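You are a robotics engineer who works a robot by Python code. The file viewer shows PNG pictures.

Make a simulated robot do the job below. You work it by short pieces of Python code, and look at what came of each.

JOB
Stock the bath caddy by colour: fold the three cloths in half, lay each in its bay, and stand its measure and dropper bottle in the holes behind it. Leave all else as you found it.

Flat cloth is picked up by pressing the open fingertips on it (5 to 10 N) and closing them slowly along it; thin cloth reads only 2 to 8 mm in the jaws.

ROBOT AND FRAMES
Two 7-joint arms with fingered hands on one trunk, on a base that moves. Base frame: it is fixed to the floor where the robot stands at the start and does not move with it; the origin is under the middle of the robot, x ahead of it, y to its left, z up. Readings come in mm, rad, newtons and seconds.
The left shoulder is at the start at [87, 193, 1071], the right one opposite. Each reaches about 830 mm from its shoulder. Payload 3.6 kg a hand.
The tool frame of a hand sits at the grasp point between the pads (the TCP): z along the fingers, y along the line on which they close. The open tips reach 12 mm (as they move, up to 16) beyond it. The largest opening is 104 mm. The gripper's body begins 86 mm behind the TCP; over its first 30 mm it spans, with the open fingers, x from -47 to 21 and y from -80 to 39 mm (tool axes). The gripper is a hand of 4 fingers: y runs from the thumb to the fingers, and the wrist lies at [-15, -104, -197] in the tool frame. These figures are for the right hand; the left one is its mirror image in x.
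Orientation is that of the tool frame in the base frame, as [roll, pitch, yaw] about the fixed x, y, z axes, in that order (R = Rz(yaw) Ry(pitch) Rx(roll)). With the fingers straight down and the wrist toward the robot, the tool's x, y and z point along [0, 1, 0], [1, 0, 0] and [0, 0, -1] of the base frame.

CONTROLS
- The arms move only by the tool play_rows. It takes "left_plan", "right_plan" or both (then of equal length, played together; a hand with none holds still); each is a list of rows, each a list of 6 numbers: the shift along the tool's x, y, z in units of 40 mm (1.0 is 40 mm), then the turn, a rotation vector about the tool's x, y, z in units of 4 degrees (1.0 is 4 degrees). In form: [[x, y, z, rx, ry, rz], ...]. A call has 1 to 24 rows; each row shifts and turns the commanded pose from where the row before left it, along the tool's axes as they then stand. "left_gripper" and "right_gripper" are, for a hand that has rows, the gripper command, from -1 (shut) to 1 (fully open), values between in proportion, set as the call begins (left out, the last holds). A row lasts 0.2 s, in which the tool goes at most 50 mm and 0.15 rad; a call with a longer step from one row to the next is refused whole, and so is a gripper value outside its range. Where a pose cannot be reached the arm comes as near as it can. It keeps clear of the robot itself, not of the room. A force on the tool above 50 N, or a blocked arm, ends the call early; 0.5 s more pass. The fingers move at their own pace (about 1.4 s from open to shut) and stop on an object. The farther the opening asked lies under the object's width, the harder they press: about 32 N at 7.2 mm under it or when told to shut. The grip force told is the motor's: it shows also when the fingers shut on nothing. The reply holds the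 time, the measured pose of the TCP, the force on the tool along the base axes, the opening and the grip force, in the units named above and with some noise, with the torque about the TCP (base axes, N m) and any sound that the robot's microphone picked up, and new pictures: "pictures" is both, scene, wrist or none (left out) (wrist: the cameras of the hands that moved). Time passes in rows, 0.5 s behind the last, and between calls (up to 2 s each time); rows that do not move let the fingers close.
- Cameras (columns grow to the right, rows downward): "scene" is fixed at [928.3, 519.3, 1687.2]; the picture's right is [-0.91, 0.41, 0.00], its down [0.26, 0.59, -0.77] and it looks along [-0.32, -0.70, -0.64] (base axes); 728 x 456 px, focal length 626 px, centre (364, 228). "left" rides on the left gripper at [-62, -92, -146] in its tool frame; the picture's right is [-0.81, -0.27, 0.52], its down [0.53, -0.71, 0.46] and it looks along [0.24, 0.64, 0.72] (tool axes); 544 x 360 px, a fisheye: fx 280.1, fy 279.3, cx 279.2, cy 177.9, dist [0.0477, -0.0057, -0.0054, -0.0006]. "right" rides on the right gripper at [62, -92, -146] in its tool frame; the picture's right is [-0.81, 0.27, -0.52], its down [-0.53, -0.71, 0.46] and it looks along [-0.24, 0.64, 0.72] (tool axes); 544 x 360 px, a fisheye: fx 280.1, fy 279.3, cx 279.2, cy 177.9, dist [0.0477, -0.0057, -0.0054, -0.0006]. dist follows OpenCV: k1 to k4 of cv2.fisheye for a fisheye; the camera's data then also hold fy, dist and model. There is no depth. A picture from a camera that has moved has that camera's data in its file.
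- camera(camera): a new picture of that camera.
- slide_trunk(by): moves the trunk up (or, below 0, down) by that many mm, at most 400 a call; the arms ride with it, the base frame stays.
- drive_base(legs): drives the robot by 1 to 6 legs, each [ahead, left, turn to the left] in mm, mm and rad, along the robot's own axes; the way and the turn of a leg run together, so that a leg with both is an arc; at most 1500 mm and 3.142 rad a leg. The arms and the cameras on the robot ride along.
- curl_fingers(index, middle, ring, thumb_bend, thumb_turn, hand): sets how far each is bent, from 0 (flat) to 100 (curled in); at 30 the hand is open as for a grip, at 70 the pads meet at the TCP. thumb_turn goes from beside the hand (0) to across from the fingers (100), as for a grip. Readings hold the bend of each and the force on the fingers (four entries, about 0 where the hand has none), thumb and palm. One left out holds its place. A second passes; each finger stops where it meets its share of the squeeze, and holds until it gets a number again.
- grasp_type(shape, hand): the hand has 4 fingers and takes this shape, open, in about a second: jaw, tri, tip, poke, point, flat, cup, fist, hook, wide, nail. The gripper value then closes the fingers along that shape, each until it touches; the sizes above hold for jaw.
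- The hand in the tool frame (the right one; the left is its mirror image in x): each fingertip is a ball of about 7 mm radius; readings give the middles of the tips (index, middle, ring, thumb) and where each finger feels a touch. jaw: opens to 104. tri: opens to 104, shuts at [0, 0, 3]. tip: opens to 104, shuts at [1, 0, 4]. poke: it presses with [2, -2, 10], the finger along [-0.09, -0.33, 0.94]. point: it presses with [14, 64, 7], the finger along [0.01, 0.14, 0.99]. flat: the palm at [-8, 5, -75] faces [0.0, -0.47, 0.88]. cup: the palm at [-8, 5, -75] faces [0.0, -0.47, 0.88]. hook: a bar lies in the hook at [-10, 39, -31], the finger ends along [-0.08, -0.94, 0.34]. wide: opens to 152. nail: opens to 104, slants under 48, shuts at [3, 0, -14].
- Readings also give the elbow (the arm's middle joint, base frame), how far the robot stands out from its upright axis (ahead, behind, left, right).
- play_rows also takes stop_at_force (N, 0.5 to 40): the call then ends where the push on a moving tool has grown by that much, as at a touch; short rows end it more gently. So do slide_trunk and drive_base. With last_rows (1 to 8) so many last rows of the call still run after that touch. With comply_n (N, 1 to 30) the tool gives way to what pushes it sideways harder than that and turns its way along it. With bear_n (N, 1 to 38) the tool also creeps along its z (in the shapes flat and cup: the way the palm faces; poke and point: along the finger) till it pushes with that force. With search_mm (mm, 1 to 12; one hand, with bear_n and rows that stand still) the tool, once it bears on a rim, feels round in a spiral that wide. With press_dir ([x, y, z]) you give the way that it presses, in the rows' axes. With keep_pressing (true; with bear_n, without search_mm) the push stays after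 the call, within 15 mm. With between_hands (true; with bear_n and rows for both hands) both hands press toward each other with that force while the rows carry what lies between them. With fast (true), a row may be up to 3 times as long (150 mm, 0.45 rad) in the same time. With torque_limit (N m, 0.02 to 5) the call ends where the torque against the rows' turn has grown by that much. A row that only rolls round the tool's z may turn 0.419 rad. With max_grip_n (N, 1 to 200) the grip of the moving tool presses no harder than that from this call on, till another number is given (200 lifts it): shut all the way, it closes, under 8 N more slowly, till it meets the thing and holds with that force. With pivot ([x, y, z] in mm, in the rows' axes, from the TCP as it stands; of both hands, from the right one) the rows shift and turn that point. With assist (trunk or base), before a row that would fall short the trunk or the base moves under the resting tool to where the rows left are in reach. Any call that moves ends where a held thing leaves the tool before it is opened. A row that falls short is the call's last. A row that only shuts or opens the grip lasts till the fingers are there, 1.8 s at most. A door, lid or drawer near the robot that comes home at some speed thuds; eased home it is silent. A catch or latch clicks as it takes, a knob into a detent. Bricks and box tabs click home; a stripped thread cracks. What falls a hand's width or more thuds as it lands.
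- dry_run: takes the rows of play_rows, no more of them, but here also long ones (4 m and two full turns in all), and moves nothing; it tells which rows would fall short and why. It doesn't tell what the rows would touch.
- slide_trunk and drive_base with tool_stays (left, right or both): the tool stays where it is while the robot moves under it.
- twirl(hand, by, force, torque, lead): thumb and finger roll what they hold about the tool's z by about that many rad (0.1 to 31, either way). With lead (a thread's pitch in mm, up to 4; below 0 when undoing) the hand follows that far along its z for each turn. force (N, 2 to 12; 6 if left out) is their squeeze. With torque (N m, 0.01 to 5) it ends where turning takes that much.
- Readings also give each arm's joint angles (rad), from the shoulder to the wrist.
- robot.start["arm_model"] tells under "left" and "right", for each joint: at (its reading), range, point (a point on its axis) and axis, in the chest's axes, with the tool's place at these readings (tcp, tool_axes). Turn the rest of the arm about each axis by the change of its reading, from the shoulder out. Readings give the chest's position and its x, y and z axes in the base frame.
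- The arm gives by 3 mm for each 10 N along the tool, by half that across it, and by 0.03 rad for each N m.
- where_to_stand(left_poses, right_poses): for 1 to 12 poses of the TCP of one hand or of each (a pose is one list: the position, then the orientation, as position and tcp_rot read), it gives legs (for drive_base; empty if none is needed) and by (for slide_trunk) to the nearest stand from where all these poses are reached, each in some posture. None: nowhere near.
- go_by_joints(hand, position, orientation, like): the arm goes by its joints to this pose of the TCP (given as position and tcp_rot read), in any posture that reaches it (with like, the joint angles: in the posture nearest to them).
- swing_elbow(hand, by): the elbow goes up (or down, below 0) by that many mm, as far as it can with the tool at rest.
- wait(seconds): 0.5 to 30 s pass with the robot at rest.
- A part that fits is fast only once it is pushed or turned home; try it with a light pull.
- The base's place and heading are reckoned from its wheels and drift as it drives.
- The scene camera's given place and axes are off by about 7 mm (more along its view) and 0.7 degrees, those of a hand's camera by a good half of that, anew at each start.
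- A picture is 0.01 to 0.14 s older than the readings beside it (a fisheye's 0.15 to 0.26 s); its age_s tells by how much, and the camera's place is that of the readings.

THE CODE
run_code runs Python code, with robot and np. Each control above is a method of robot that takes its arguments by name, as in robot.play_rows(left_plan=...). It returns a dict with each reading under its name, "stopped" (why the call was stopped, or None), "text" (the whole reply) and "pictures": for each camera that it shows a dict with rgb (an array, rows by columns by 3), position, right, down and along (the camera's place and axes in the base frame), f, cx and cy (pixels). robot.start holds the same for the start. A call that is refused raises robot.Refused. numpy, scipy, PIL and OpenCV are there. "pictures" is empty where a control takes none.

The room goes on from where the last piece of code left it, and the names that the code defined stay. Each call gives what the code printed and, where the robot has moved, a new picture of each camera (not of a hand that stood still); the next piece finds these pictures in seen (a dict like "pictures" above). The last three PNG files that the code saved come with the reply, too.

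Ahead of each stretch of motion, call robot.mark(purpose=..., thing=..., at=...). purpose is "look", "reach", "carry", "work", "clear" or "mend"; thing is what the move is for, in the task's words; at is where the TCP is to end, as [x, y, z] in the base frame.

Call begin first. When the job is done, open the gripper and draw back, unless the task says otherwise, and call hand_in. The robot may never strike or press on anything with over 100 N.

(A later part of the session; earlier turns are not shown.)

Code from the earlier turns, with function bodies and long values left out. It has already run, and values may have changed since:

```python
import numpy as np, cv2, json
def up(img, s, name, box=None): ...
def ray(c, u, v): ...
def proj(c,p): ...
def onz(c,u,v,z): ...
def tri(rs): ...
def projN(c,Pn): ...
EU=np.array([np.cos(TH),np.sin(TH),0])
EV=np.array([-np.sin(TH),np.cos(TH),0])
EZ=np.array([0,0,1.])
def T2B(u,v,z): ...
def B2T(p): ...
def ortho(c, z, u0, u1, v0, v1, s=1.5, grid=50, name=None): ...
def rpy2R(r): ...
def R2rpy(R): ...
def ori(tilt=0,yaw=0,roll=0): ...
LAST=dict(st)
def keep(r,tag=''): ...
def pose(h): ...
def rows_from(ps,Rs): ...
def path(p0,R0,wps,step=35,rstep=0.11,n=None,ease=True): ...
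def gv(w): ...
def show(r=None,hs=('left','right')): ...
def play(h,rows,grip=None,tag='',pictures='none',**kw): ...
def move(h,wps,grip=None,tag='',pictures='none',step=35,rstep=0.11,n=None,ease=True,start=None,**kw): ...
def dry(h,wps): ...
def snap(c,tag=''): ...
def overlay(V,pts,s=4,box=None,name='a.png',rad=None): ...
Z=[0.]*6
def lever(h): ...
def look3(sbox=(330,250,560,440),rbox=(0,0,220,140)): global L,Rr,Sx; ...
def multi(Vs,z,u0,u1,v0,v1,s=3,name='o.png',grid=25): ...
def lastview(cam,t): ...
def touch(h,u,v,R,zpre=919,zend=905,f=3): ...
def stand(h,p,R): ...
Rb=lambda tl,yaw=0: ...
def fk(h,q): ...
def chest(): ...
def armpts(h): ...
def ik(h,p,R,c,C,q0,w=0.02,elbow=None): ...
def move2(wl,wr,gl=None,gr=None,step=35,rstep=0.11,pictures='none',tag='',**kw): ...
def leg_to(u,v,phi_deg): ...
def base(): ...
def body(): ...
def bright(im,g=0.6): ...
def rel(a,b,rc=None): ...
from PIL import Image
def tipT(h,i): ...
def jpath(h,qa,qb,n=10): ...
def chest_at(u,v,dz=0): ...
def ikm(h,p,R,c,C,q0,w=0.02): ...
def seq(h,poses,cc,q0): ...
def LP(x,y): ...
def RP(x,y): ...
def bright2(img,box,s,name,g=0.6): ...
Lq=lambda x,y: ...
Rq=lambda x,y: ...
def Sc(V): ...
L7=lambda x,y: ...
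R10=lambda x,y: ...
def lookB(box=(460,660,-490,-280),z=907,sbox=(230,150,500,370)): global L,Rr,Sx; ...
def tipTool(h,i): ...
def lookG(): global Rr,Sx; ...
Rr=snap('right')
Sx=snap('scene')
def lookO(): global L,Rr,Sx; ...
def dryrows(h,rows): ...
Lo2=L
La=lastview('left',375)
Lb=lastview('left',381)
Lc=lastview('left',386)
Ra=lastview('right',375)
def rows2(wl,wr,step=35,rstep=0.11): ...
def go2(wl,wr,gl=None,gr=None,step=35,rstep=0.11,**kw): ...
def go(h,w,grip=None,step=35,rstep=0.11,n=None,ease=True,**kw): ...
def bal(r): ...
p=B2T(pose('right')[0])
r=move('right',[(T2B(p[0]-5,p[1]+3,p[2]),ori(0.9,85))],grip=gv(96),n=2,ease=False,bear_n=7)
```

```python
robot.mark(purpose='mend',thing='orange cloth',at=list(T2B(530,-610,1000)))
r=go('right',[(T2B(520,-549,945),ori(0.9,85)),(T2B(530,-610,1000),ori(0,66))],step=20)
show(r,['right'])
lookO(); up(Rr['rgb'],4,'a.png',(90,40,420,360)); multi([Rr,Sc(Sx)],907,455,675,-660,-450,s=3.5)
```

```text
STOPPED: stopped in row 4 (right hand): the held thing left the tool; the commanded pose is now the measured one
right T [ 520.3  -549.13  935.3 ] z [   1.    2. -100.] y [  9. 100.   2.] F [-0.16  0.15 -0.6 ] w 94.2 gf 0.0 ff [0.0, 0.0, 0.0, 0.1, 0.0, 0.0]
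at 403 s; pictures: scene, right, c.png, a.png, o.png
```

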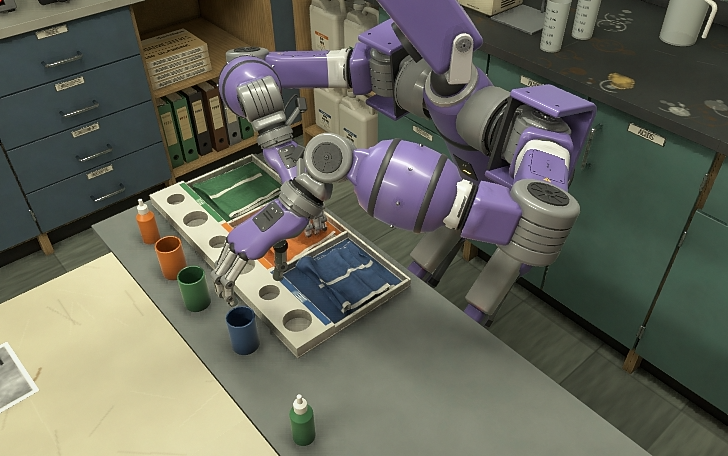

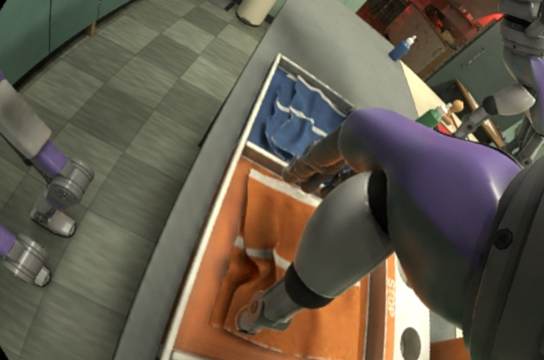

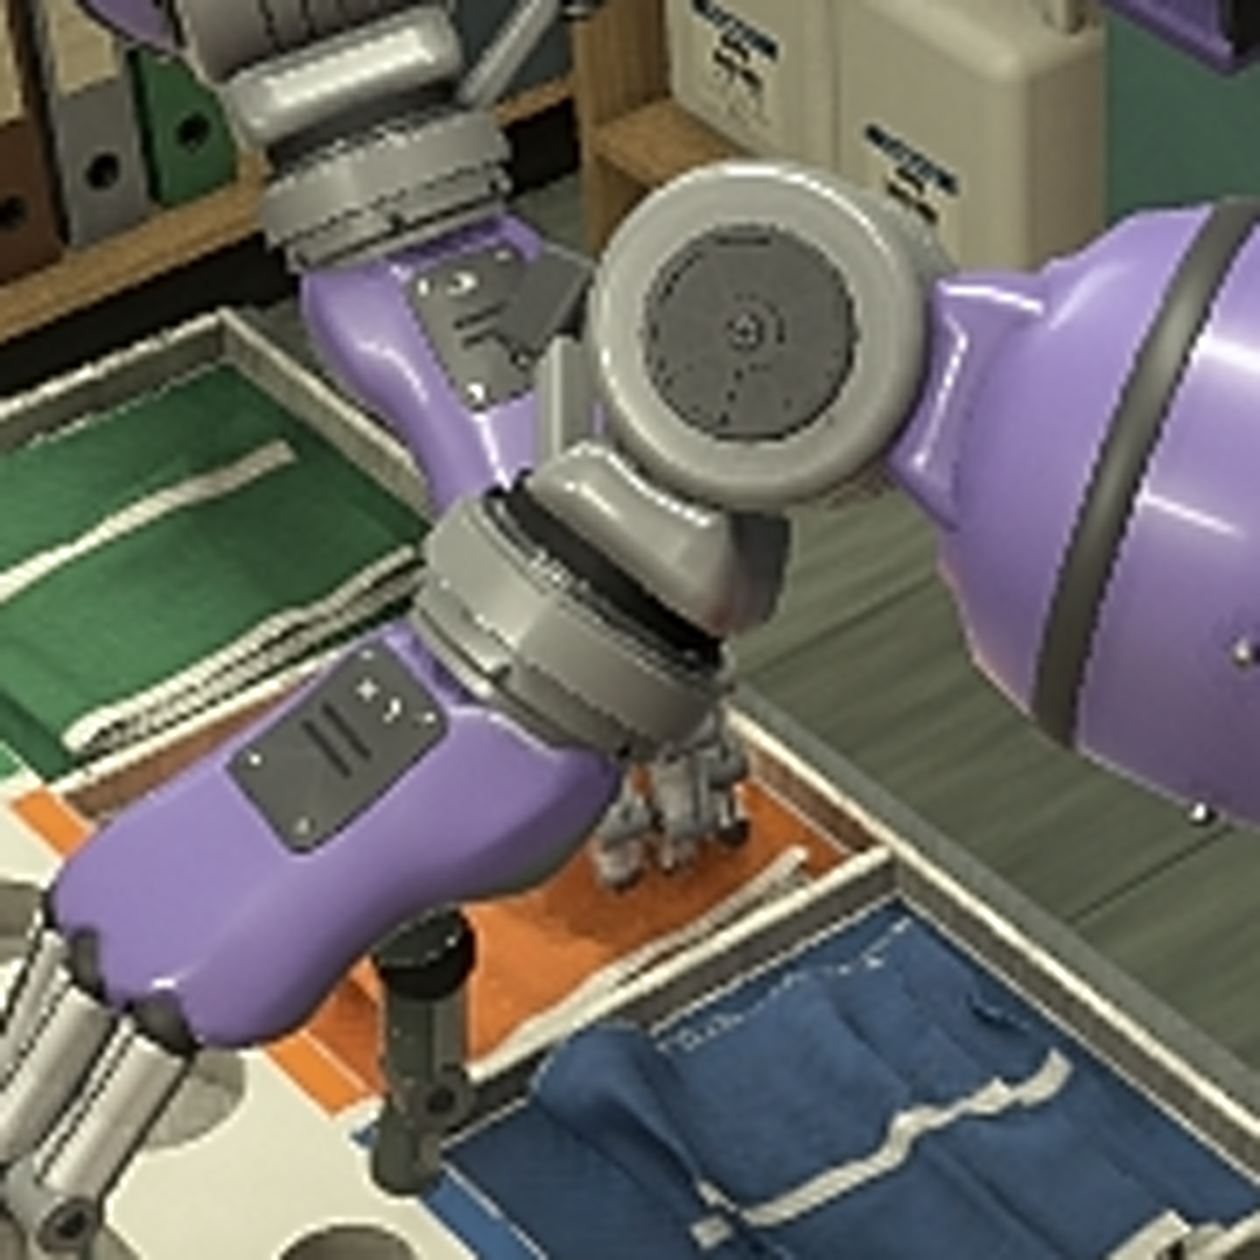

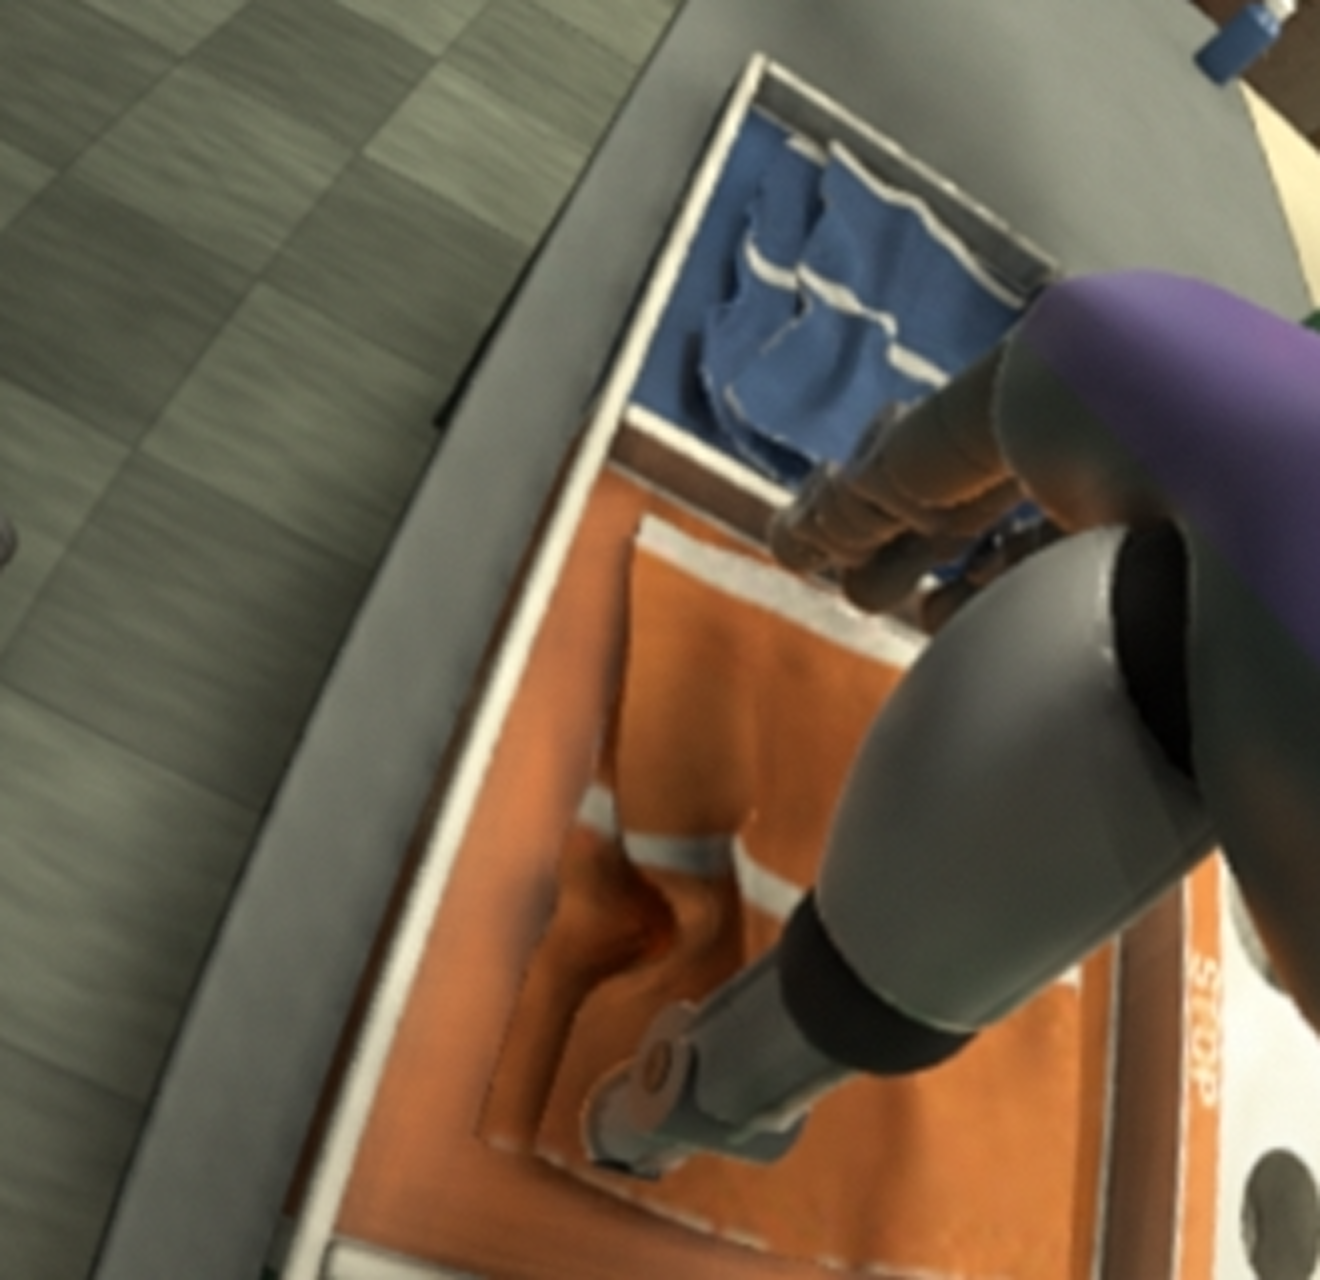

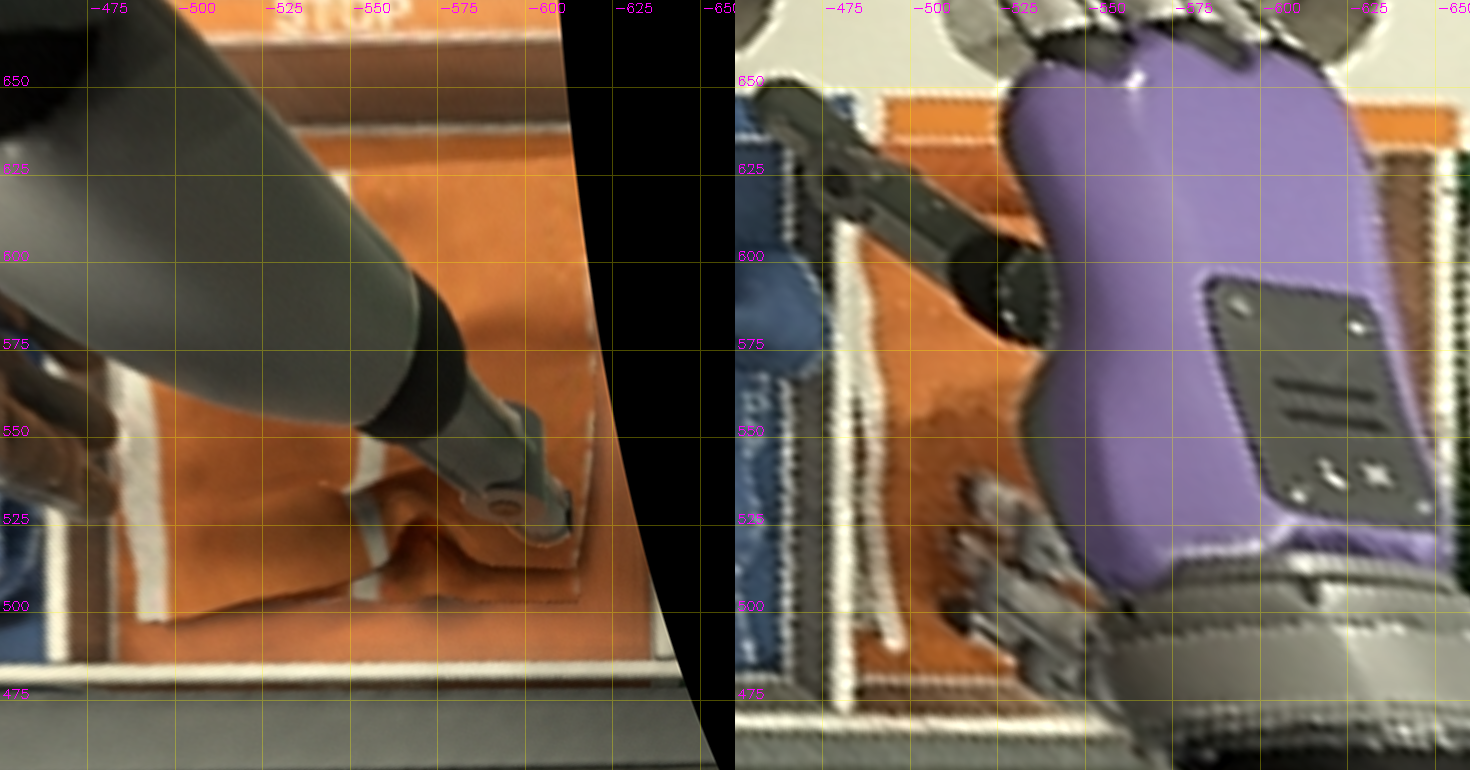

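```python
from scipy.ndimage import map_coordinates
from scipy.optimize import least_squares, minimize
def sample(V,P):
    U,W=projN(V,P)
    im=V['rgb'].astype(float)
    out=np.stack([map_coordinates(im[...,k],[W-.5,U-.5],order=1,cval=np.nan) for k in range(3)],-1)
    return out
def fitcirc(V,u,v,z,r,sign=1,span=6,a0=0,a1=360,it=2):
    """edge from dark inside to bright outside (sign=1); returns centre, radius, rms, n"""
    for _ in range(it):
        A=np.radians(np.arange(a0,a1,5.)); rr=np.arange(r-span,r+span,.2)
        uu=u+np.cos(A)[:,None]*rr; vv=v+np.sin(A)[:,None]*rr
        I=sample(V,uu[...,None]*EU+vv[...,None]*EV+z*EZ).mean(-1)
        from scipy.ndimage import gaussian_filter1d
        G=sign*gaussian_filter1d(I,4,axis=1,order=1)
        ok=~np.isnan(G).any(1)
        if ok.sum()<20: return None
        k=np.argmax(np.nan_to_num(G),1); g=G[np.arange(len(A)),k]
        ok&=g>0.3*np.nanmedian(g[ok])
        x=(u+np.cos(A)*rr[k])[ok]; y=(v+np.sin(A)*rr[k])[ok]
        f=least_squares(lambda p:np.hypot(x-p[0],y-p[1])-p[2],[u,v,r],loss='cauchy',f_scale=.4)
        u,v,r=f.x; span=3
    res=np.abs(f.fun)
    return np.round([u,v,r,np.median(res),(res<.8).sum()],2)
HOLE=dict(bb=(687,-347.5,23),bs=(686,-428,17.3),ob=(684.5,-515,23),os=(683,-595,17.3),gb=(681.5,-680,23),gs=(681,-760.5,17.3))
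L=snap('left')
np.set_printoptions(suppress=True)
for nm,V in (('La',La),('Lb',Lb),('Lc',Lc),('Lo2',Lo2),('L',L),('Ra',Ra)):
    print(nm,B2T(np.array(V['position'])))
    for k,(u,v,r_) in HOLE.items():
        c=fitcirc(V,u,v,925,r_)
        if c is not None and c[4]>40: print('   ',k,c)
for nm,V in (('La',La),('L',L),('Lc',Lc),('Lo2',Lo2)):
    for k,(u,v) in dict(b=(764.5,-379),g=(777,-508),o=(770,-600)).items():
        c=fitcirc(V,u,v,968,19.5,span=3)
        if c is not None and c[4]>30: print(nm,k,c)
multi([L],968,730,810,-640,-340,s=5)
```

```text
La [ 518.53 -299.21 1219.7 ]
    bb [ 686.76 -347.76   23.4     0.01   72.  ]
    bs [ 685.75 -428.38   17.3     0.03   72.  ]
    ob [ 684.69 -514.92   23.22    0.19   72.  ]
    os [ 683.67 -595.26   17.11    0.16   72.  ]
Lb [ 392.58 -577.84 1226.8 ]
    ob [ 687.94 -513.13   23.03    0.17   44.  ]
    os [ 686.98 -593.45   17.03    0.19   72.  ]
    gb [ 686.02 -679.77   23.01    0.18   71.  ]
    gs [ 685.08 -760.01   16.97    0.12   71.  ]
Lc [ 579.8  -618.73 1102.5 ]
    os [ 687.23 -593.11   17.42    0.05   72.  ]
    gb [ 686.07 -679.56   23.39    0.07   72.  ]
    gs [ 685.02 -759.96   17.33    0.02   72.  ]
Lo2 [ 504.45 -584.47 1144.9 ]
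    ob [ 686.55 -511.28   23.56    0.15   45.  ]
    os [ 685.31 -592.31   17.41    0.01   72.  ]
    gb [ 683.85 -679.05   23.41    0.03   72.  ]
    gs [ 682.46 -759.61   17.28    0.04   72.  ]
L [ 614.08 -424.63 1150.2 ]
    bb [ 688.69 -346.03   23.54    0.02   50.  ]
    bs [ 687.94 -426.6    17.46    0.03   72.  ]
    ob [ 687.02 -512.99   23.41    0.01   72.  ]
Ra [ 475.51 -903.82 1190.8 ]
    ob [ 682.39 -515.1    22.8     0.19   57.  ]
    os [ 681.77 -594.53   16.97    0.17   72.  ]
    gb [ 681.11 -680.48   22.98    0.17   72.  ]
    gs [ 680.56 -760.61   17.09    0.03   72.  ]
La b [ 765.56 -379.36   19.71    0.24   63.  ]
La g [ 777.63 -508.52   19.44    0.22   70.  ]
La o [ 770.38 -600.66   19.41    0.22   45.  ]
L b [ 767.7  -378.86   20.      0.21   69.  ]
L g [ 779.86 -507.12   19.63    0.2    69.  ]
L o [ 772.49 -598.25   19.23    0.2    72.  ]
Lc g [ 779.53 -509.93   19.4     0.21   62.  ]
Lc o [ 772.33 -601.07   19.53    0.11   53.  ]
Lo2 b [ 765.57 -379.06   20.76    0.31   41.  ]
Lo2 g [ 779.04 -507.86   19.59    0.34   55.  ]
Lo2 o [ 771.16 -600.11   19.57    0.28   66.  ]
at 403 s; pictures: o.png
```

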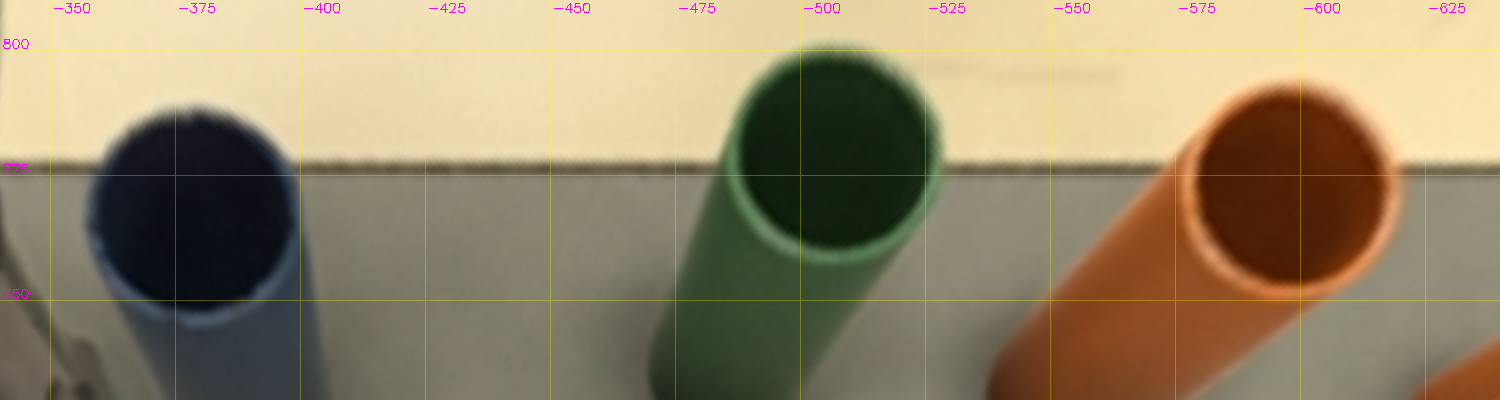

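```python
robot.mark(purpose='reach',thing='blue measure',at=list(T2B(766.5,-379,948)))
r=keep(robot.grasp_type(shape='tri',hand='left'))
show(r,['left']); print(LAST['left_fingertips'],LAST['left_bend'])
```

```text
left T [ 736.13 -378.9  1021.  ] z [ 17.  -2. -98.] y [ 98. -13.  17.] F [ 0.21 -0.69 -0.2 ] w 97.4 gf 0.1 ff [0.0, 0.1, 0.0, 0.0, 0.0, 0.0]
[[-9.0, 58.7, 3.6], [8.9, 59.3, 4.0], [25.0, -6.5, -50.8], [-0.4, -58.9, 2.1]] [30.0, 30.0, 93.0, 33.0, 97.0]
at 404 s; pictures: scene, left
```

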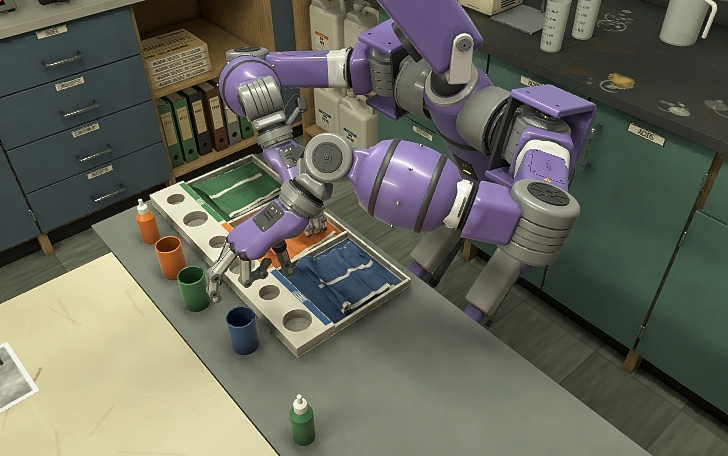

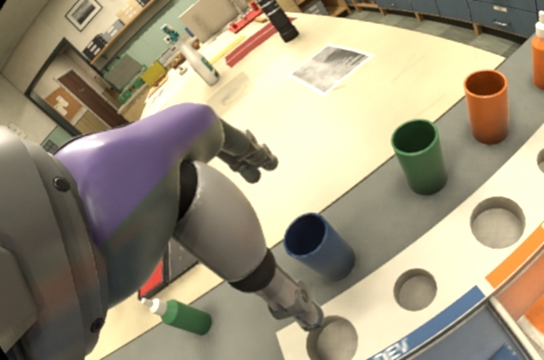

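```python
RB=ori(0.5,-8)
wl=[(T2B(762,-379,1000),ori(3,-8)),(T2B(766.5,-379,980),RB),(T2B(766.5,-379,949),RB)]
wr=[(T2B(524,-556,975),ori(1,80)),(T2B(600,-610,1025),ori(1,45)),(T2B(690,-630,1030),ori(1,15))]
r=go2(wl,wr,gl=gv(66),gr=gv(70),step=28,rstep=.13)
show(r); print(LAST['left_fingertips'])
L=snap('left'); Rr=snap('right'); Sx=snap('scene'); up(L['rgb'],2.5,'a.png'); up(Rr['rgb'],2.5,'b.png')
print(fitcirc(L,766.5,-379,968,19.5,span=3), fitcirc(L,687,-347,925,23.3))
```

```text
left T [ 767.75 -380.29  949.7 ] z [   1.   -1. -100.] y [ 99. -14.   1.] F [ 0.08  0.6  -0.3 ] w 65.6 gf 0.2 ff [0.0, 0.1, 0.0, 0.1, 0.0, 0.0]
right T [ 690.03 -630.51 1028.5 ] z [   1.    0. -100.] y [97. 26.  1.] F [ 0.53 -0.68 -1.1 ] w 69.0 gf 0.1 ff [0.1, 0.0, 0.0, 0.0, 0.1, 0.0]
[[-8.4, 39.9, 4.2], [9.0, 40.3, 4.1], [25.2, -7.6, -55.2], [0.3, -40.0, 3.0]]
[ 767.62 -380.46   20.23    0.25   38.  ] [ 687.85 -346.94   23.9     0.03   32.  ]
at 409 s; pictures: scene, right, left, a.png, b.png
```

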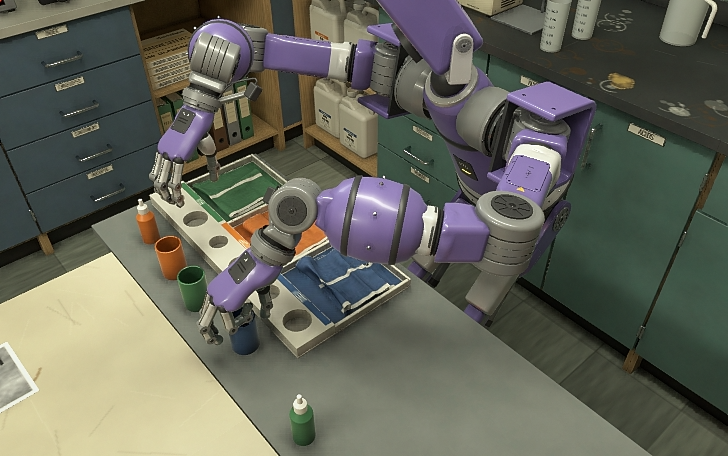

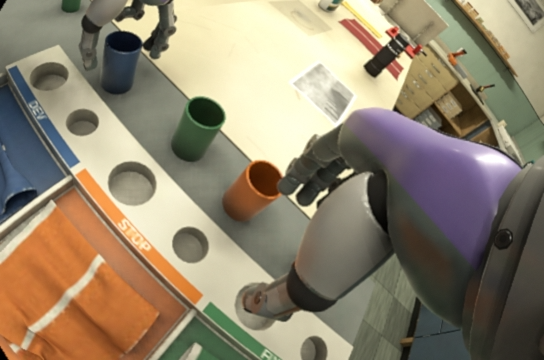

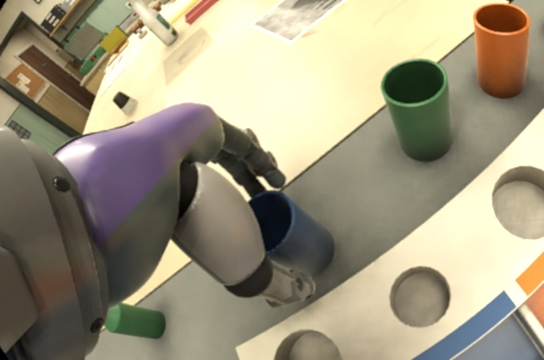

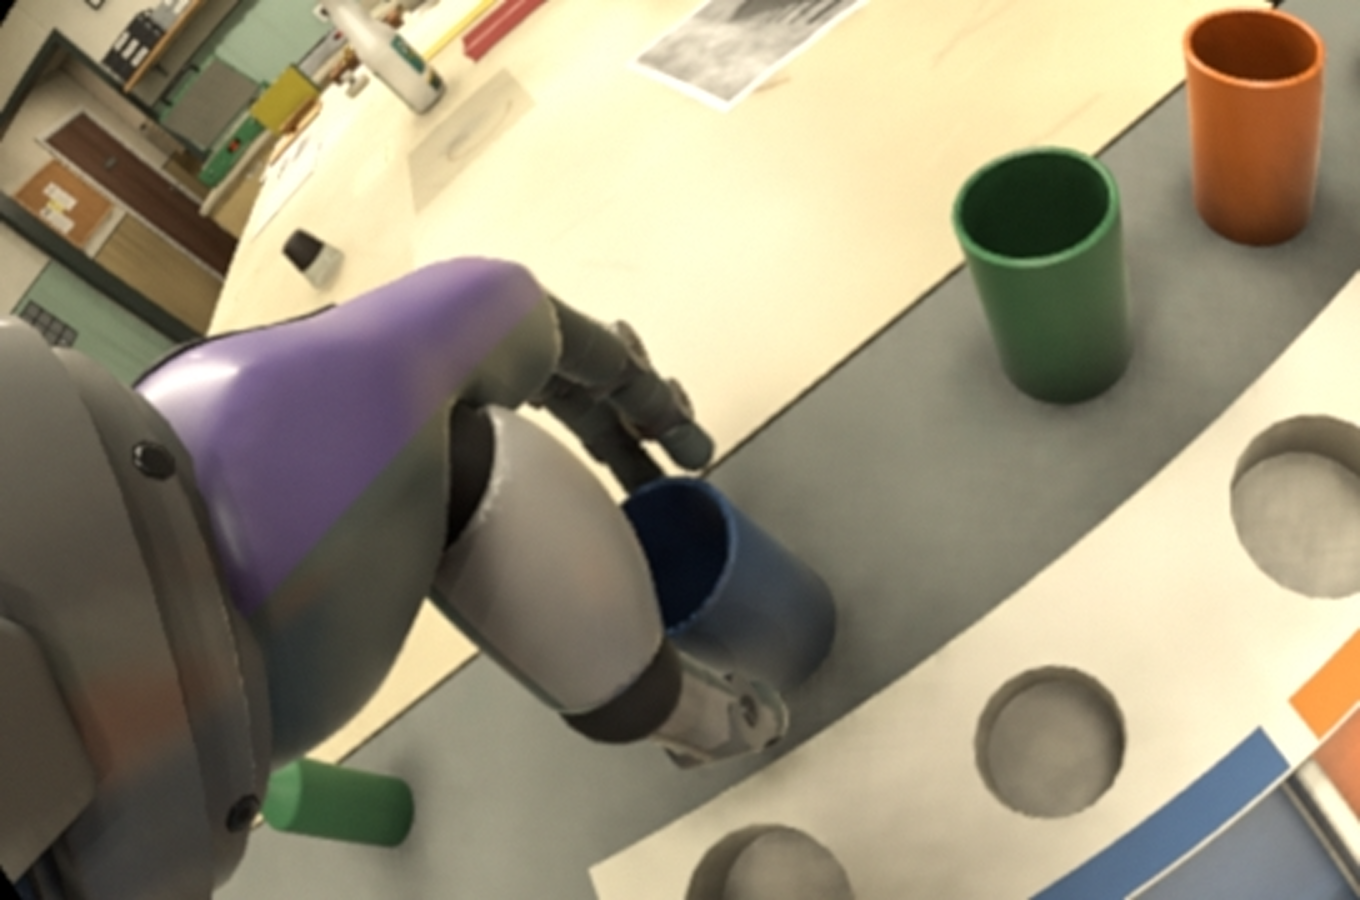

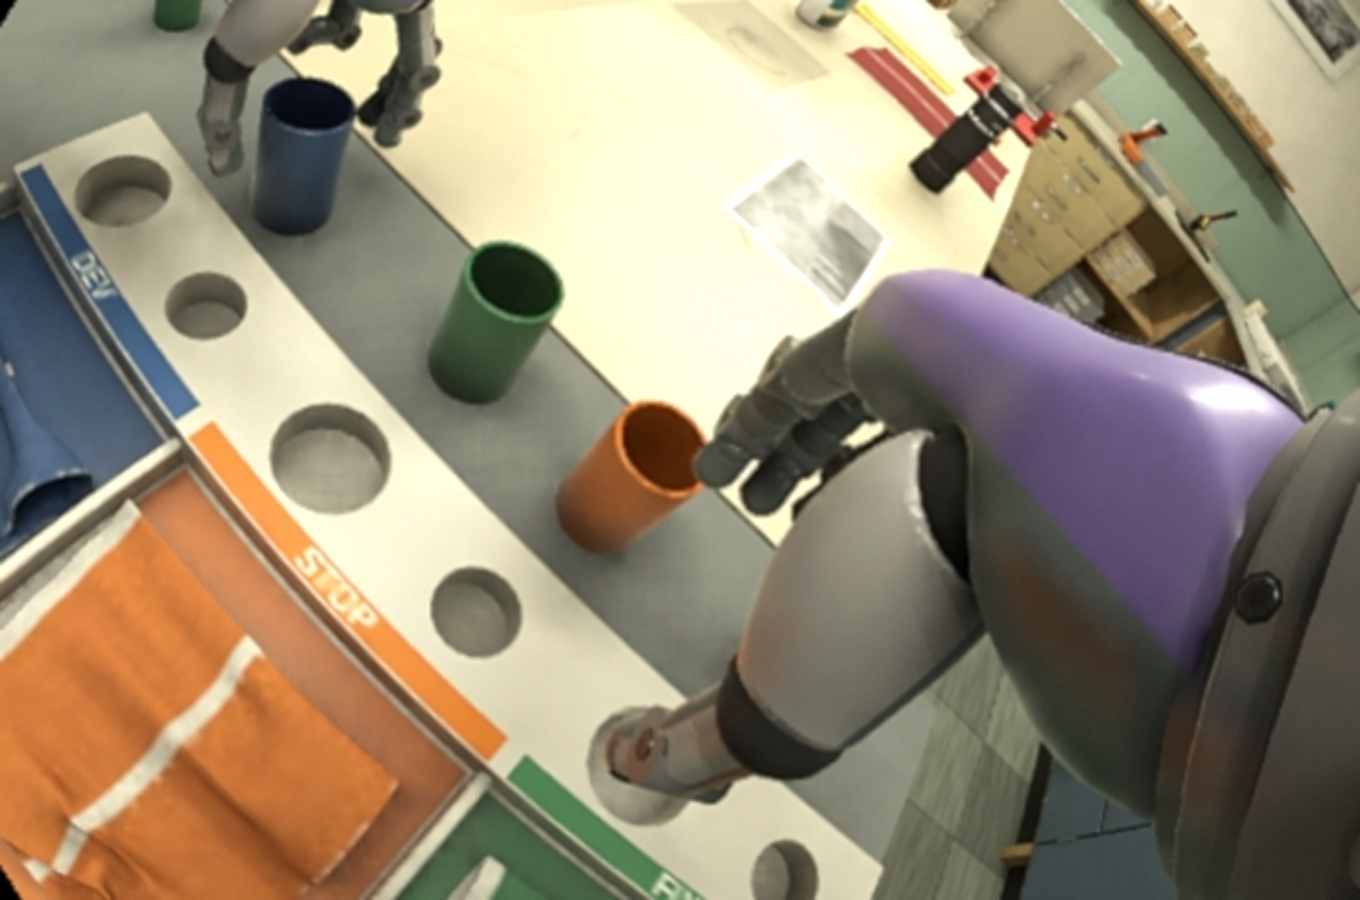

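```python
r=play('left',[Z]*3,grip=-1,max_grip_n=14)
show(r,['left']); print(LAST['left_fingertips'])
def held_centre(h):
    t=np.array(LAST[h+'_fingertips'])[[0,1,3]]
    A=2*(t[1:,:2]-t[0,:2]); b=(t[1:,:2]**2).sum(1)-(t[0,:2]**2).sum()
    c=np.linalg.solve(A,b); return c,np.linalg.norm(t[0,:2]-c)
print(held_centre('left'))
L=snap('left'); Rr=snap('right'); up(L['rgb'],6,'a.png',(190,150,390,330)); up(Rr['rgb'],8,'b.png',(40,0,200,120))
print(fitcirc(L,766.5,-379,968,19.5,span=3), fitcirc(L,687,-427,925,17.3))
```

```text
left T [ 767.6  -380.45  950.1 ] z [   1.   -1. -100.] y [ 99. -14.   1.] F [-0.11  0.34 -0.1 ] w 35.0 gf 9.8 ff [3.8, 4.8, 0.0, 0.0, 8.5, 0.1]
[[-8.2, 23.2, 3.3], [8.9, 23.6, 3.6], [24.9, -6.9, -60.6], [0.4, -27.5, 3.6]]
(array([ 0.93, -1.33]), np.float64(26.174372048274964))
[ 766.81 -379.83   19.32    0.19   40.  ] [ 687.14 -427.46   17.64    0.02   72.  ]
at 411 s; pictures: scene, left, a.png, b.png
```

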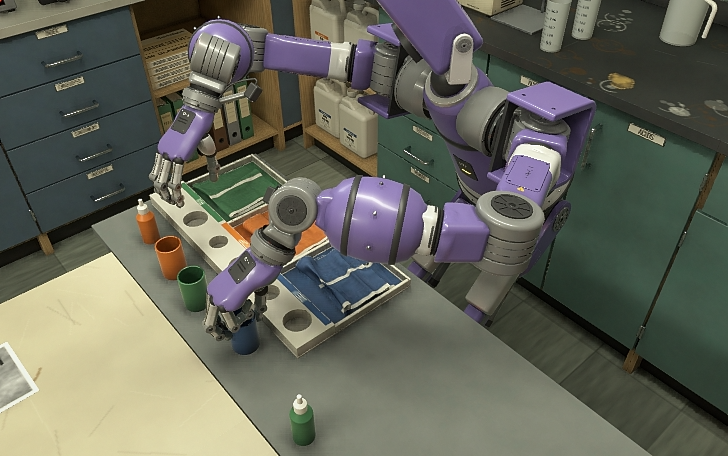

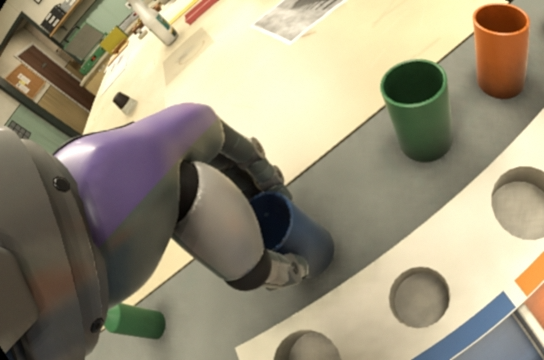

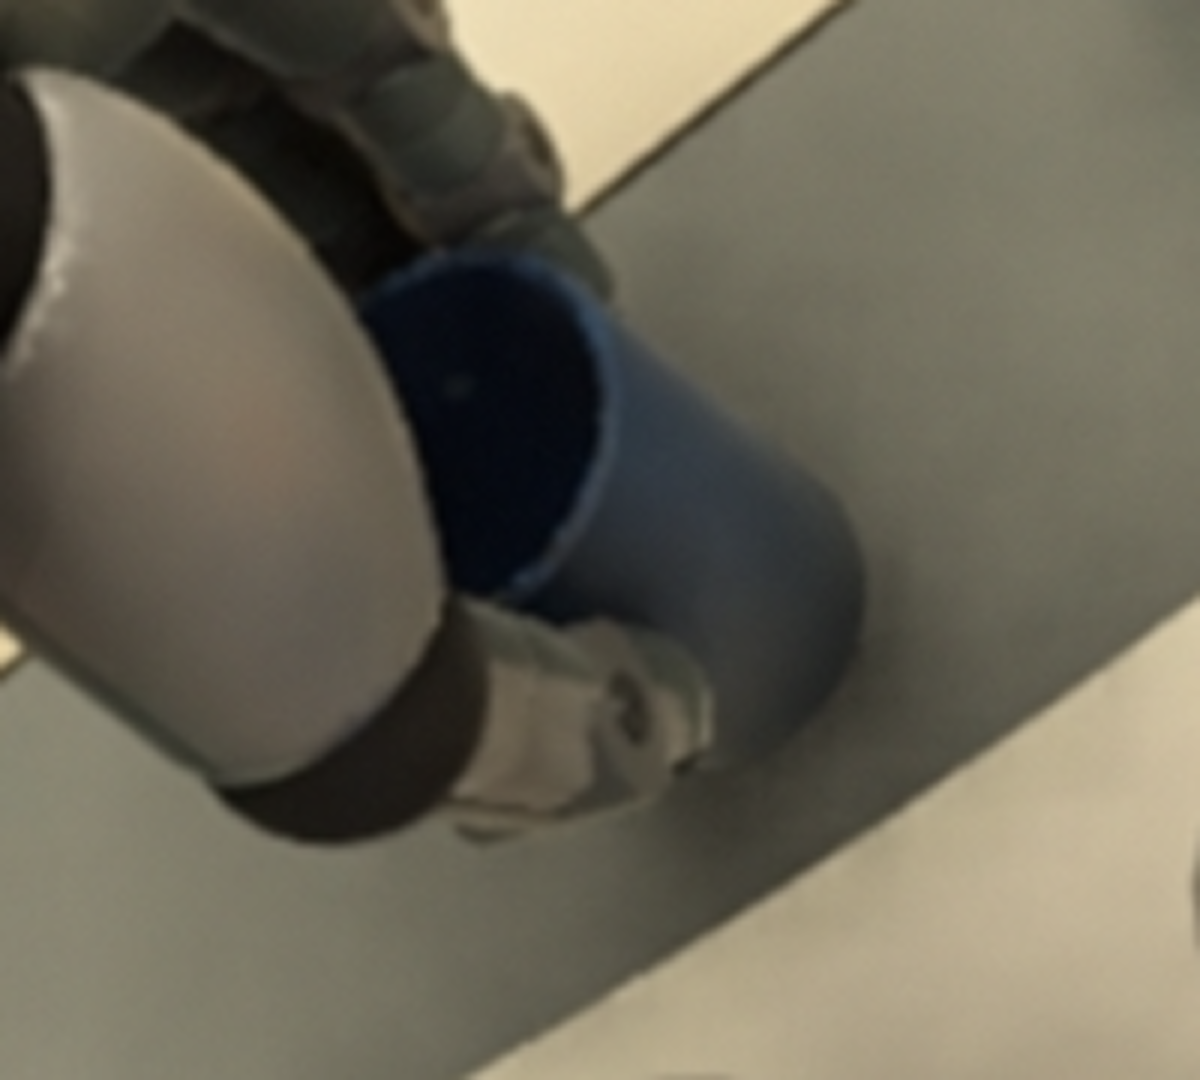

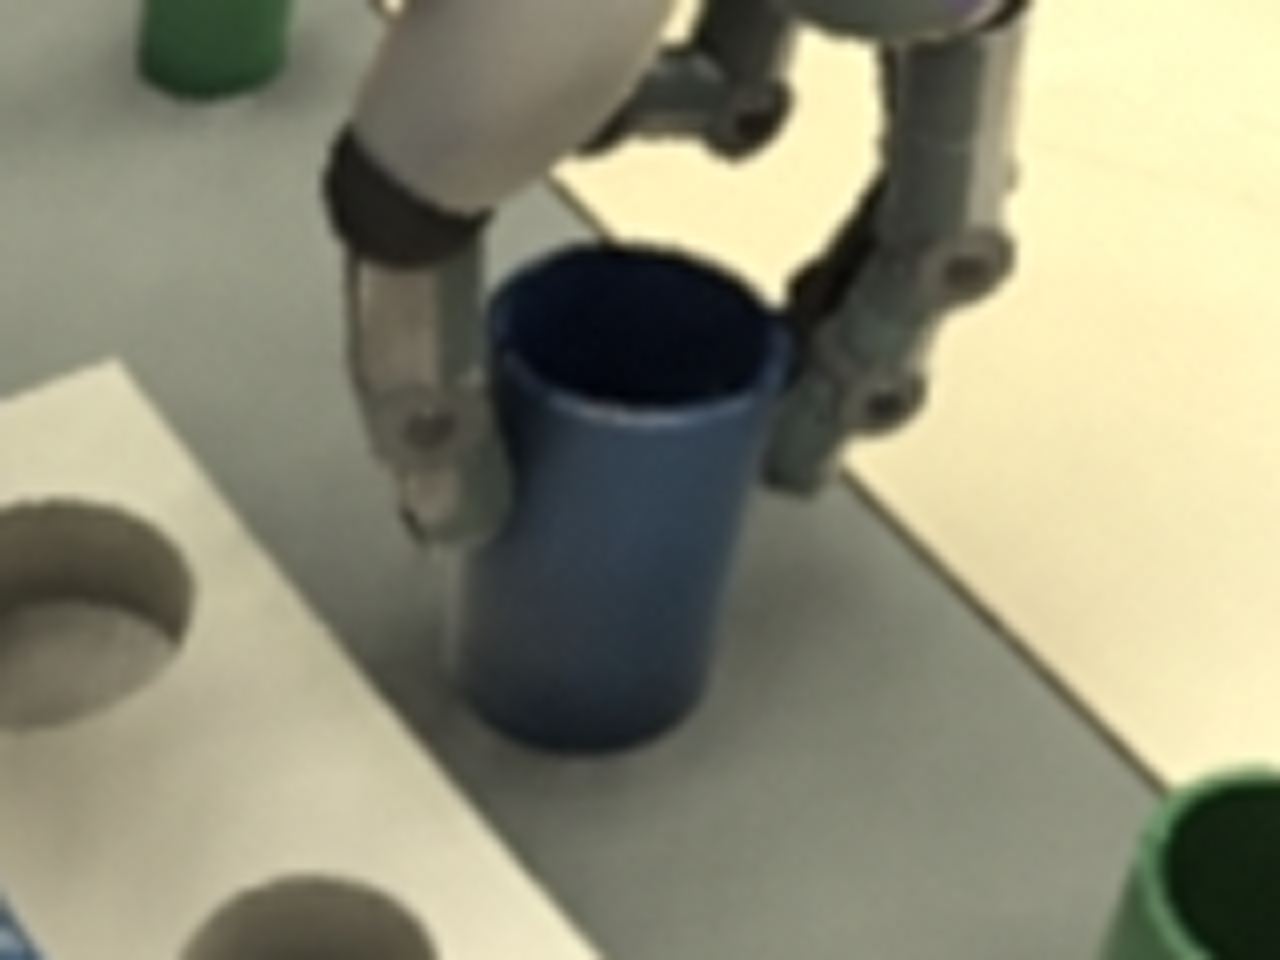

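```python
robot.mark(purpose='carry',thing='blue measure',at=list(T2B(688.9,-347.5,954)))
r=go('left',[(T2B(766,-380,980),RB),(T2B(735,-366,998),RB),(T2B(692,-349,993),RB),(T2B(688.9,-347.5,980),RB)],step=18)
show(r,['left']); print(LAST['left_fingertips'],held_centre('left'))
L=snap('left'); Rr=snap('right'); Sx=snap('scene'); up(L['rgb'],6,'a.png',(190,150,390,330)); up(Rr['rgb'],8,'b.png',(0,0,160,120))
p=B2T(pose('left')[0])
print('rim',fitcirc(L,p[0]-.8,p[1]+.6,p[2]+18,19.5,span=3),'small hole', fitcirc(L,687,-427,925,17.3))
```

```text
left T [ 686.89 -344.91  979.6 ] z [   1.    1. -100.] y [ 99. -14.   1.] F [-0.02 -0.41  0.9 ] w 34.5 gf 9.6 ff [3.0, 5.6, 0.1, 0.0, 8.4, 0.0]
[[-9.5, 21.6, 3.9], [8.5, 24.7, 4.0], [25.5, -4.4, -66.5], [-0.4, -28.4, 2.9]] (array([ 3.8 , -1.81]), np.float64(26.921555266262796))
rim [ 685.13 -346.2    20.19    0.9    28.  ] small hole [ 687.47 -427.07   17.5     0.01   72.  ]
at 413 s; pictures: scene, left, a.png, b.png
```

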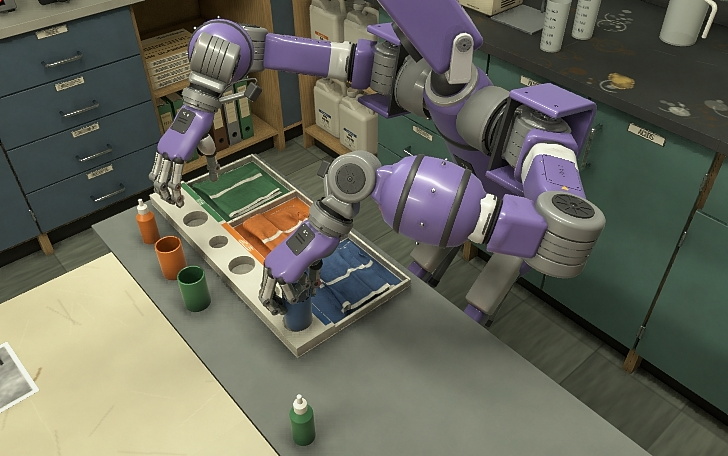

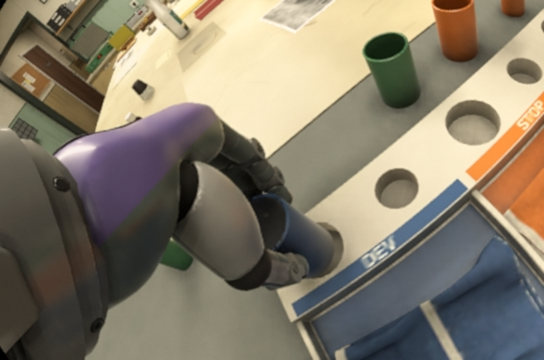

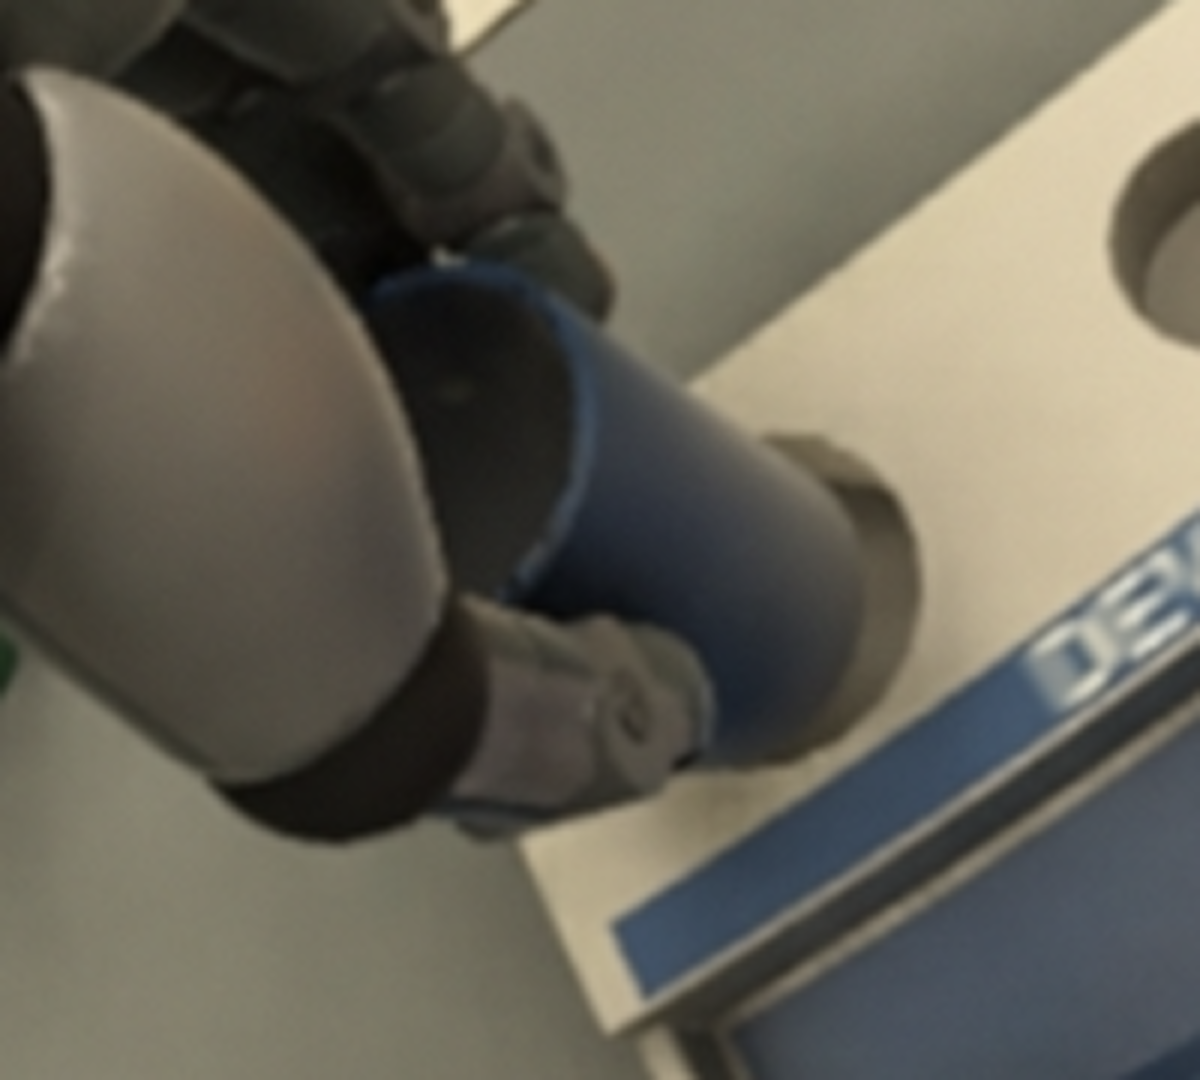

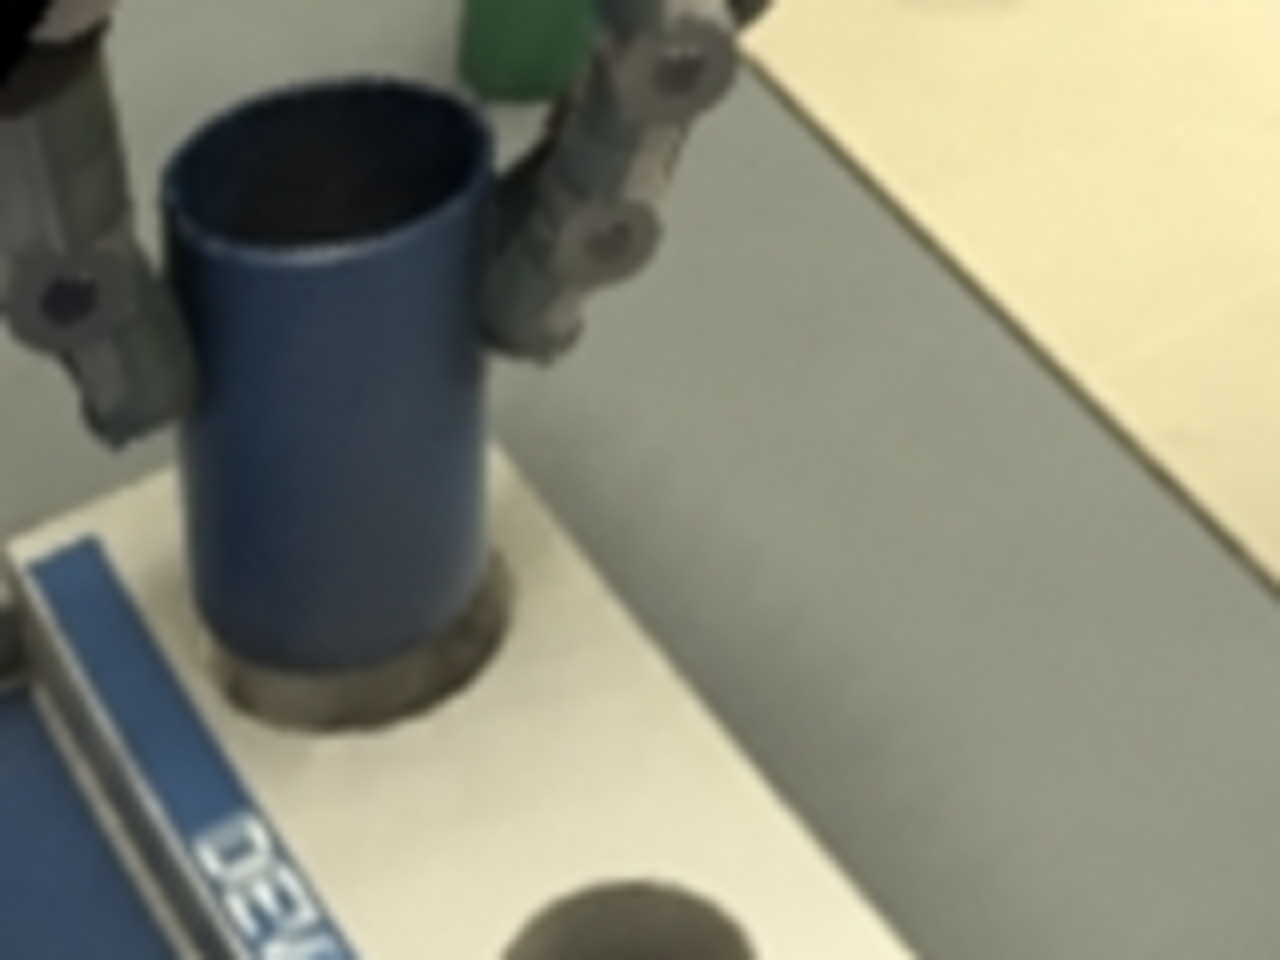

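```python
def footview(Vs,zb,hu,hv,rh,rc,s=10,half=35,feet=None):
    ims=[]
    for i,V in enumerate(Vs):
        c=fitcirc(V,hu,hv,925,rh,span=3)
        im=ortho(V,zb,hu-half,hu+half,hv-half,hv+half,s=s,grid=5)
        im=np.ascontiguousarray((255*(im/255.)**.75).astype(np.uint8))
        cu,cv_=(hu,hv) if feet is None else feet[i]
        cv2.circle(im,(int((hv+half-cv_)*s),int((hu+half-cu)*s)),int(rc*s),(255,0,0),1)
        print('hole',c); ims.append(im)
    Image.fromarray(np.hstack(ims)).save('o.png')
print('small hole in right cam',fitcirc(Rr,687,-427,925,17.3))
def arcfit(V,u,v,z,r,sign=1,half=70,span=4):
    cam=B2T(np.array(V['position'])); a=np.degrees(np.arctan2(cam[1]-v,cam[0]-u))
    A=np.radians(np.arange(a-half,a+half,4.)); rr=np.arange(r-span,r+span,.1)
    uu=u+np.cos(A)[:,None]*rr; vv=v+np.sin(A)[:,None]*rr
    I=sample(V,uu[...,None]*EU+vv[...,None]*EV+z*EZ); I=I/I.sum(-1,keepdims=True)
    from scipy.ndimage import gaussian_filter1d
    G=np.linalg.norm(gaussian_filter1d(I,6,axis=1,order=1),axis=-1); k=G.argmax(1)
    x=u+np.cos(A)*rr[k]; y=v+np.sin(A)*rr[k]
    f=least_squares(lambda p:np.hypot(x-p[0],y-p[1])-r,[u,v],loss='cauchy',f_scale=.4)
    return np.round([*f.x,np.median(np.abs(f.fun)),(np.abs(f.fun)<.8).sum(),len(A)],2)
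fl=arcfit(L,686,-344,930.6,21); fr=arcfit(Rr,684,-346,930.6,21); print(fl,fr)
footview([L,Rr],930.6,688,-346.5,23.3,21,feet=[fl[:2],fr[:2]])
```

```text
small hole in right cam [ 681.95 -428.4    17.37    0.07   72.  ]
[ 687.97 -341.96    0.3    31.     35.  ] [ 683.69 -343.54    0.26   33.     35.  ]
hole [ 688.56 -346.24   23.76    0.19   40.  ]
hole [ 683.97 -347.43   23.61    0.31   41.  ]
at 413 s; pictures: o.png
```

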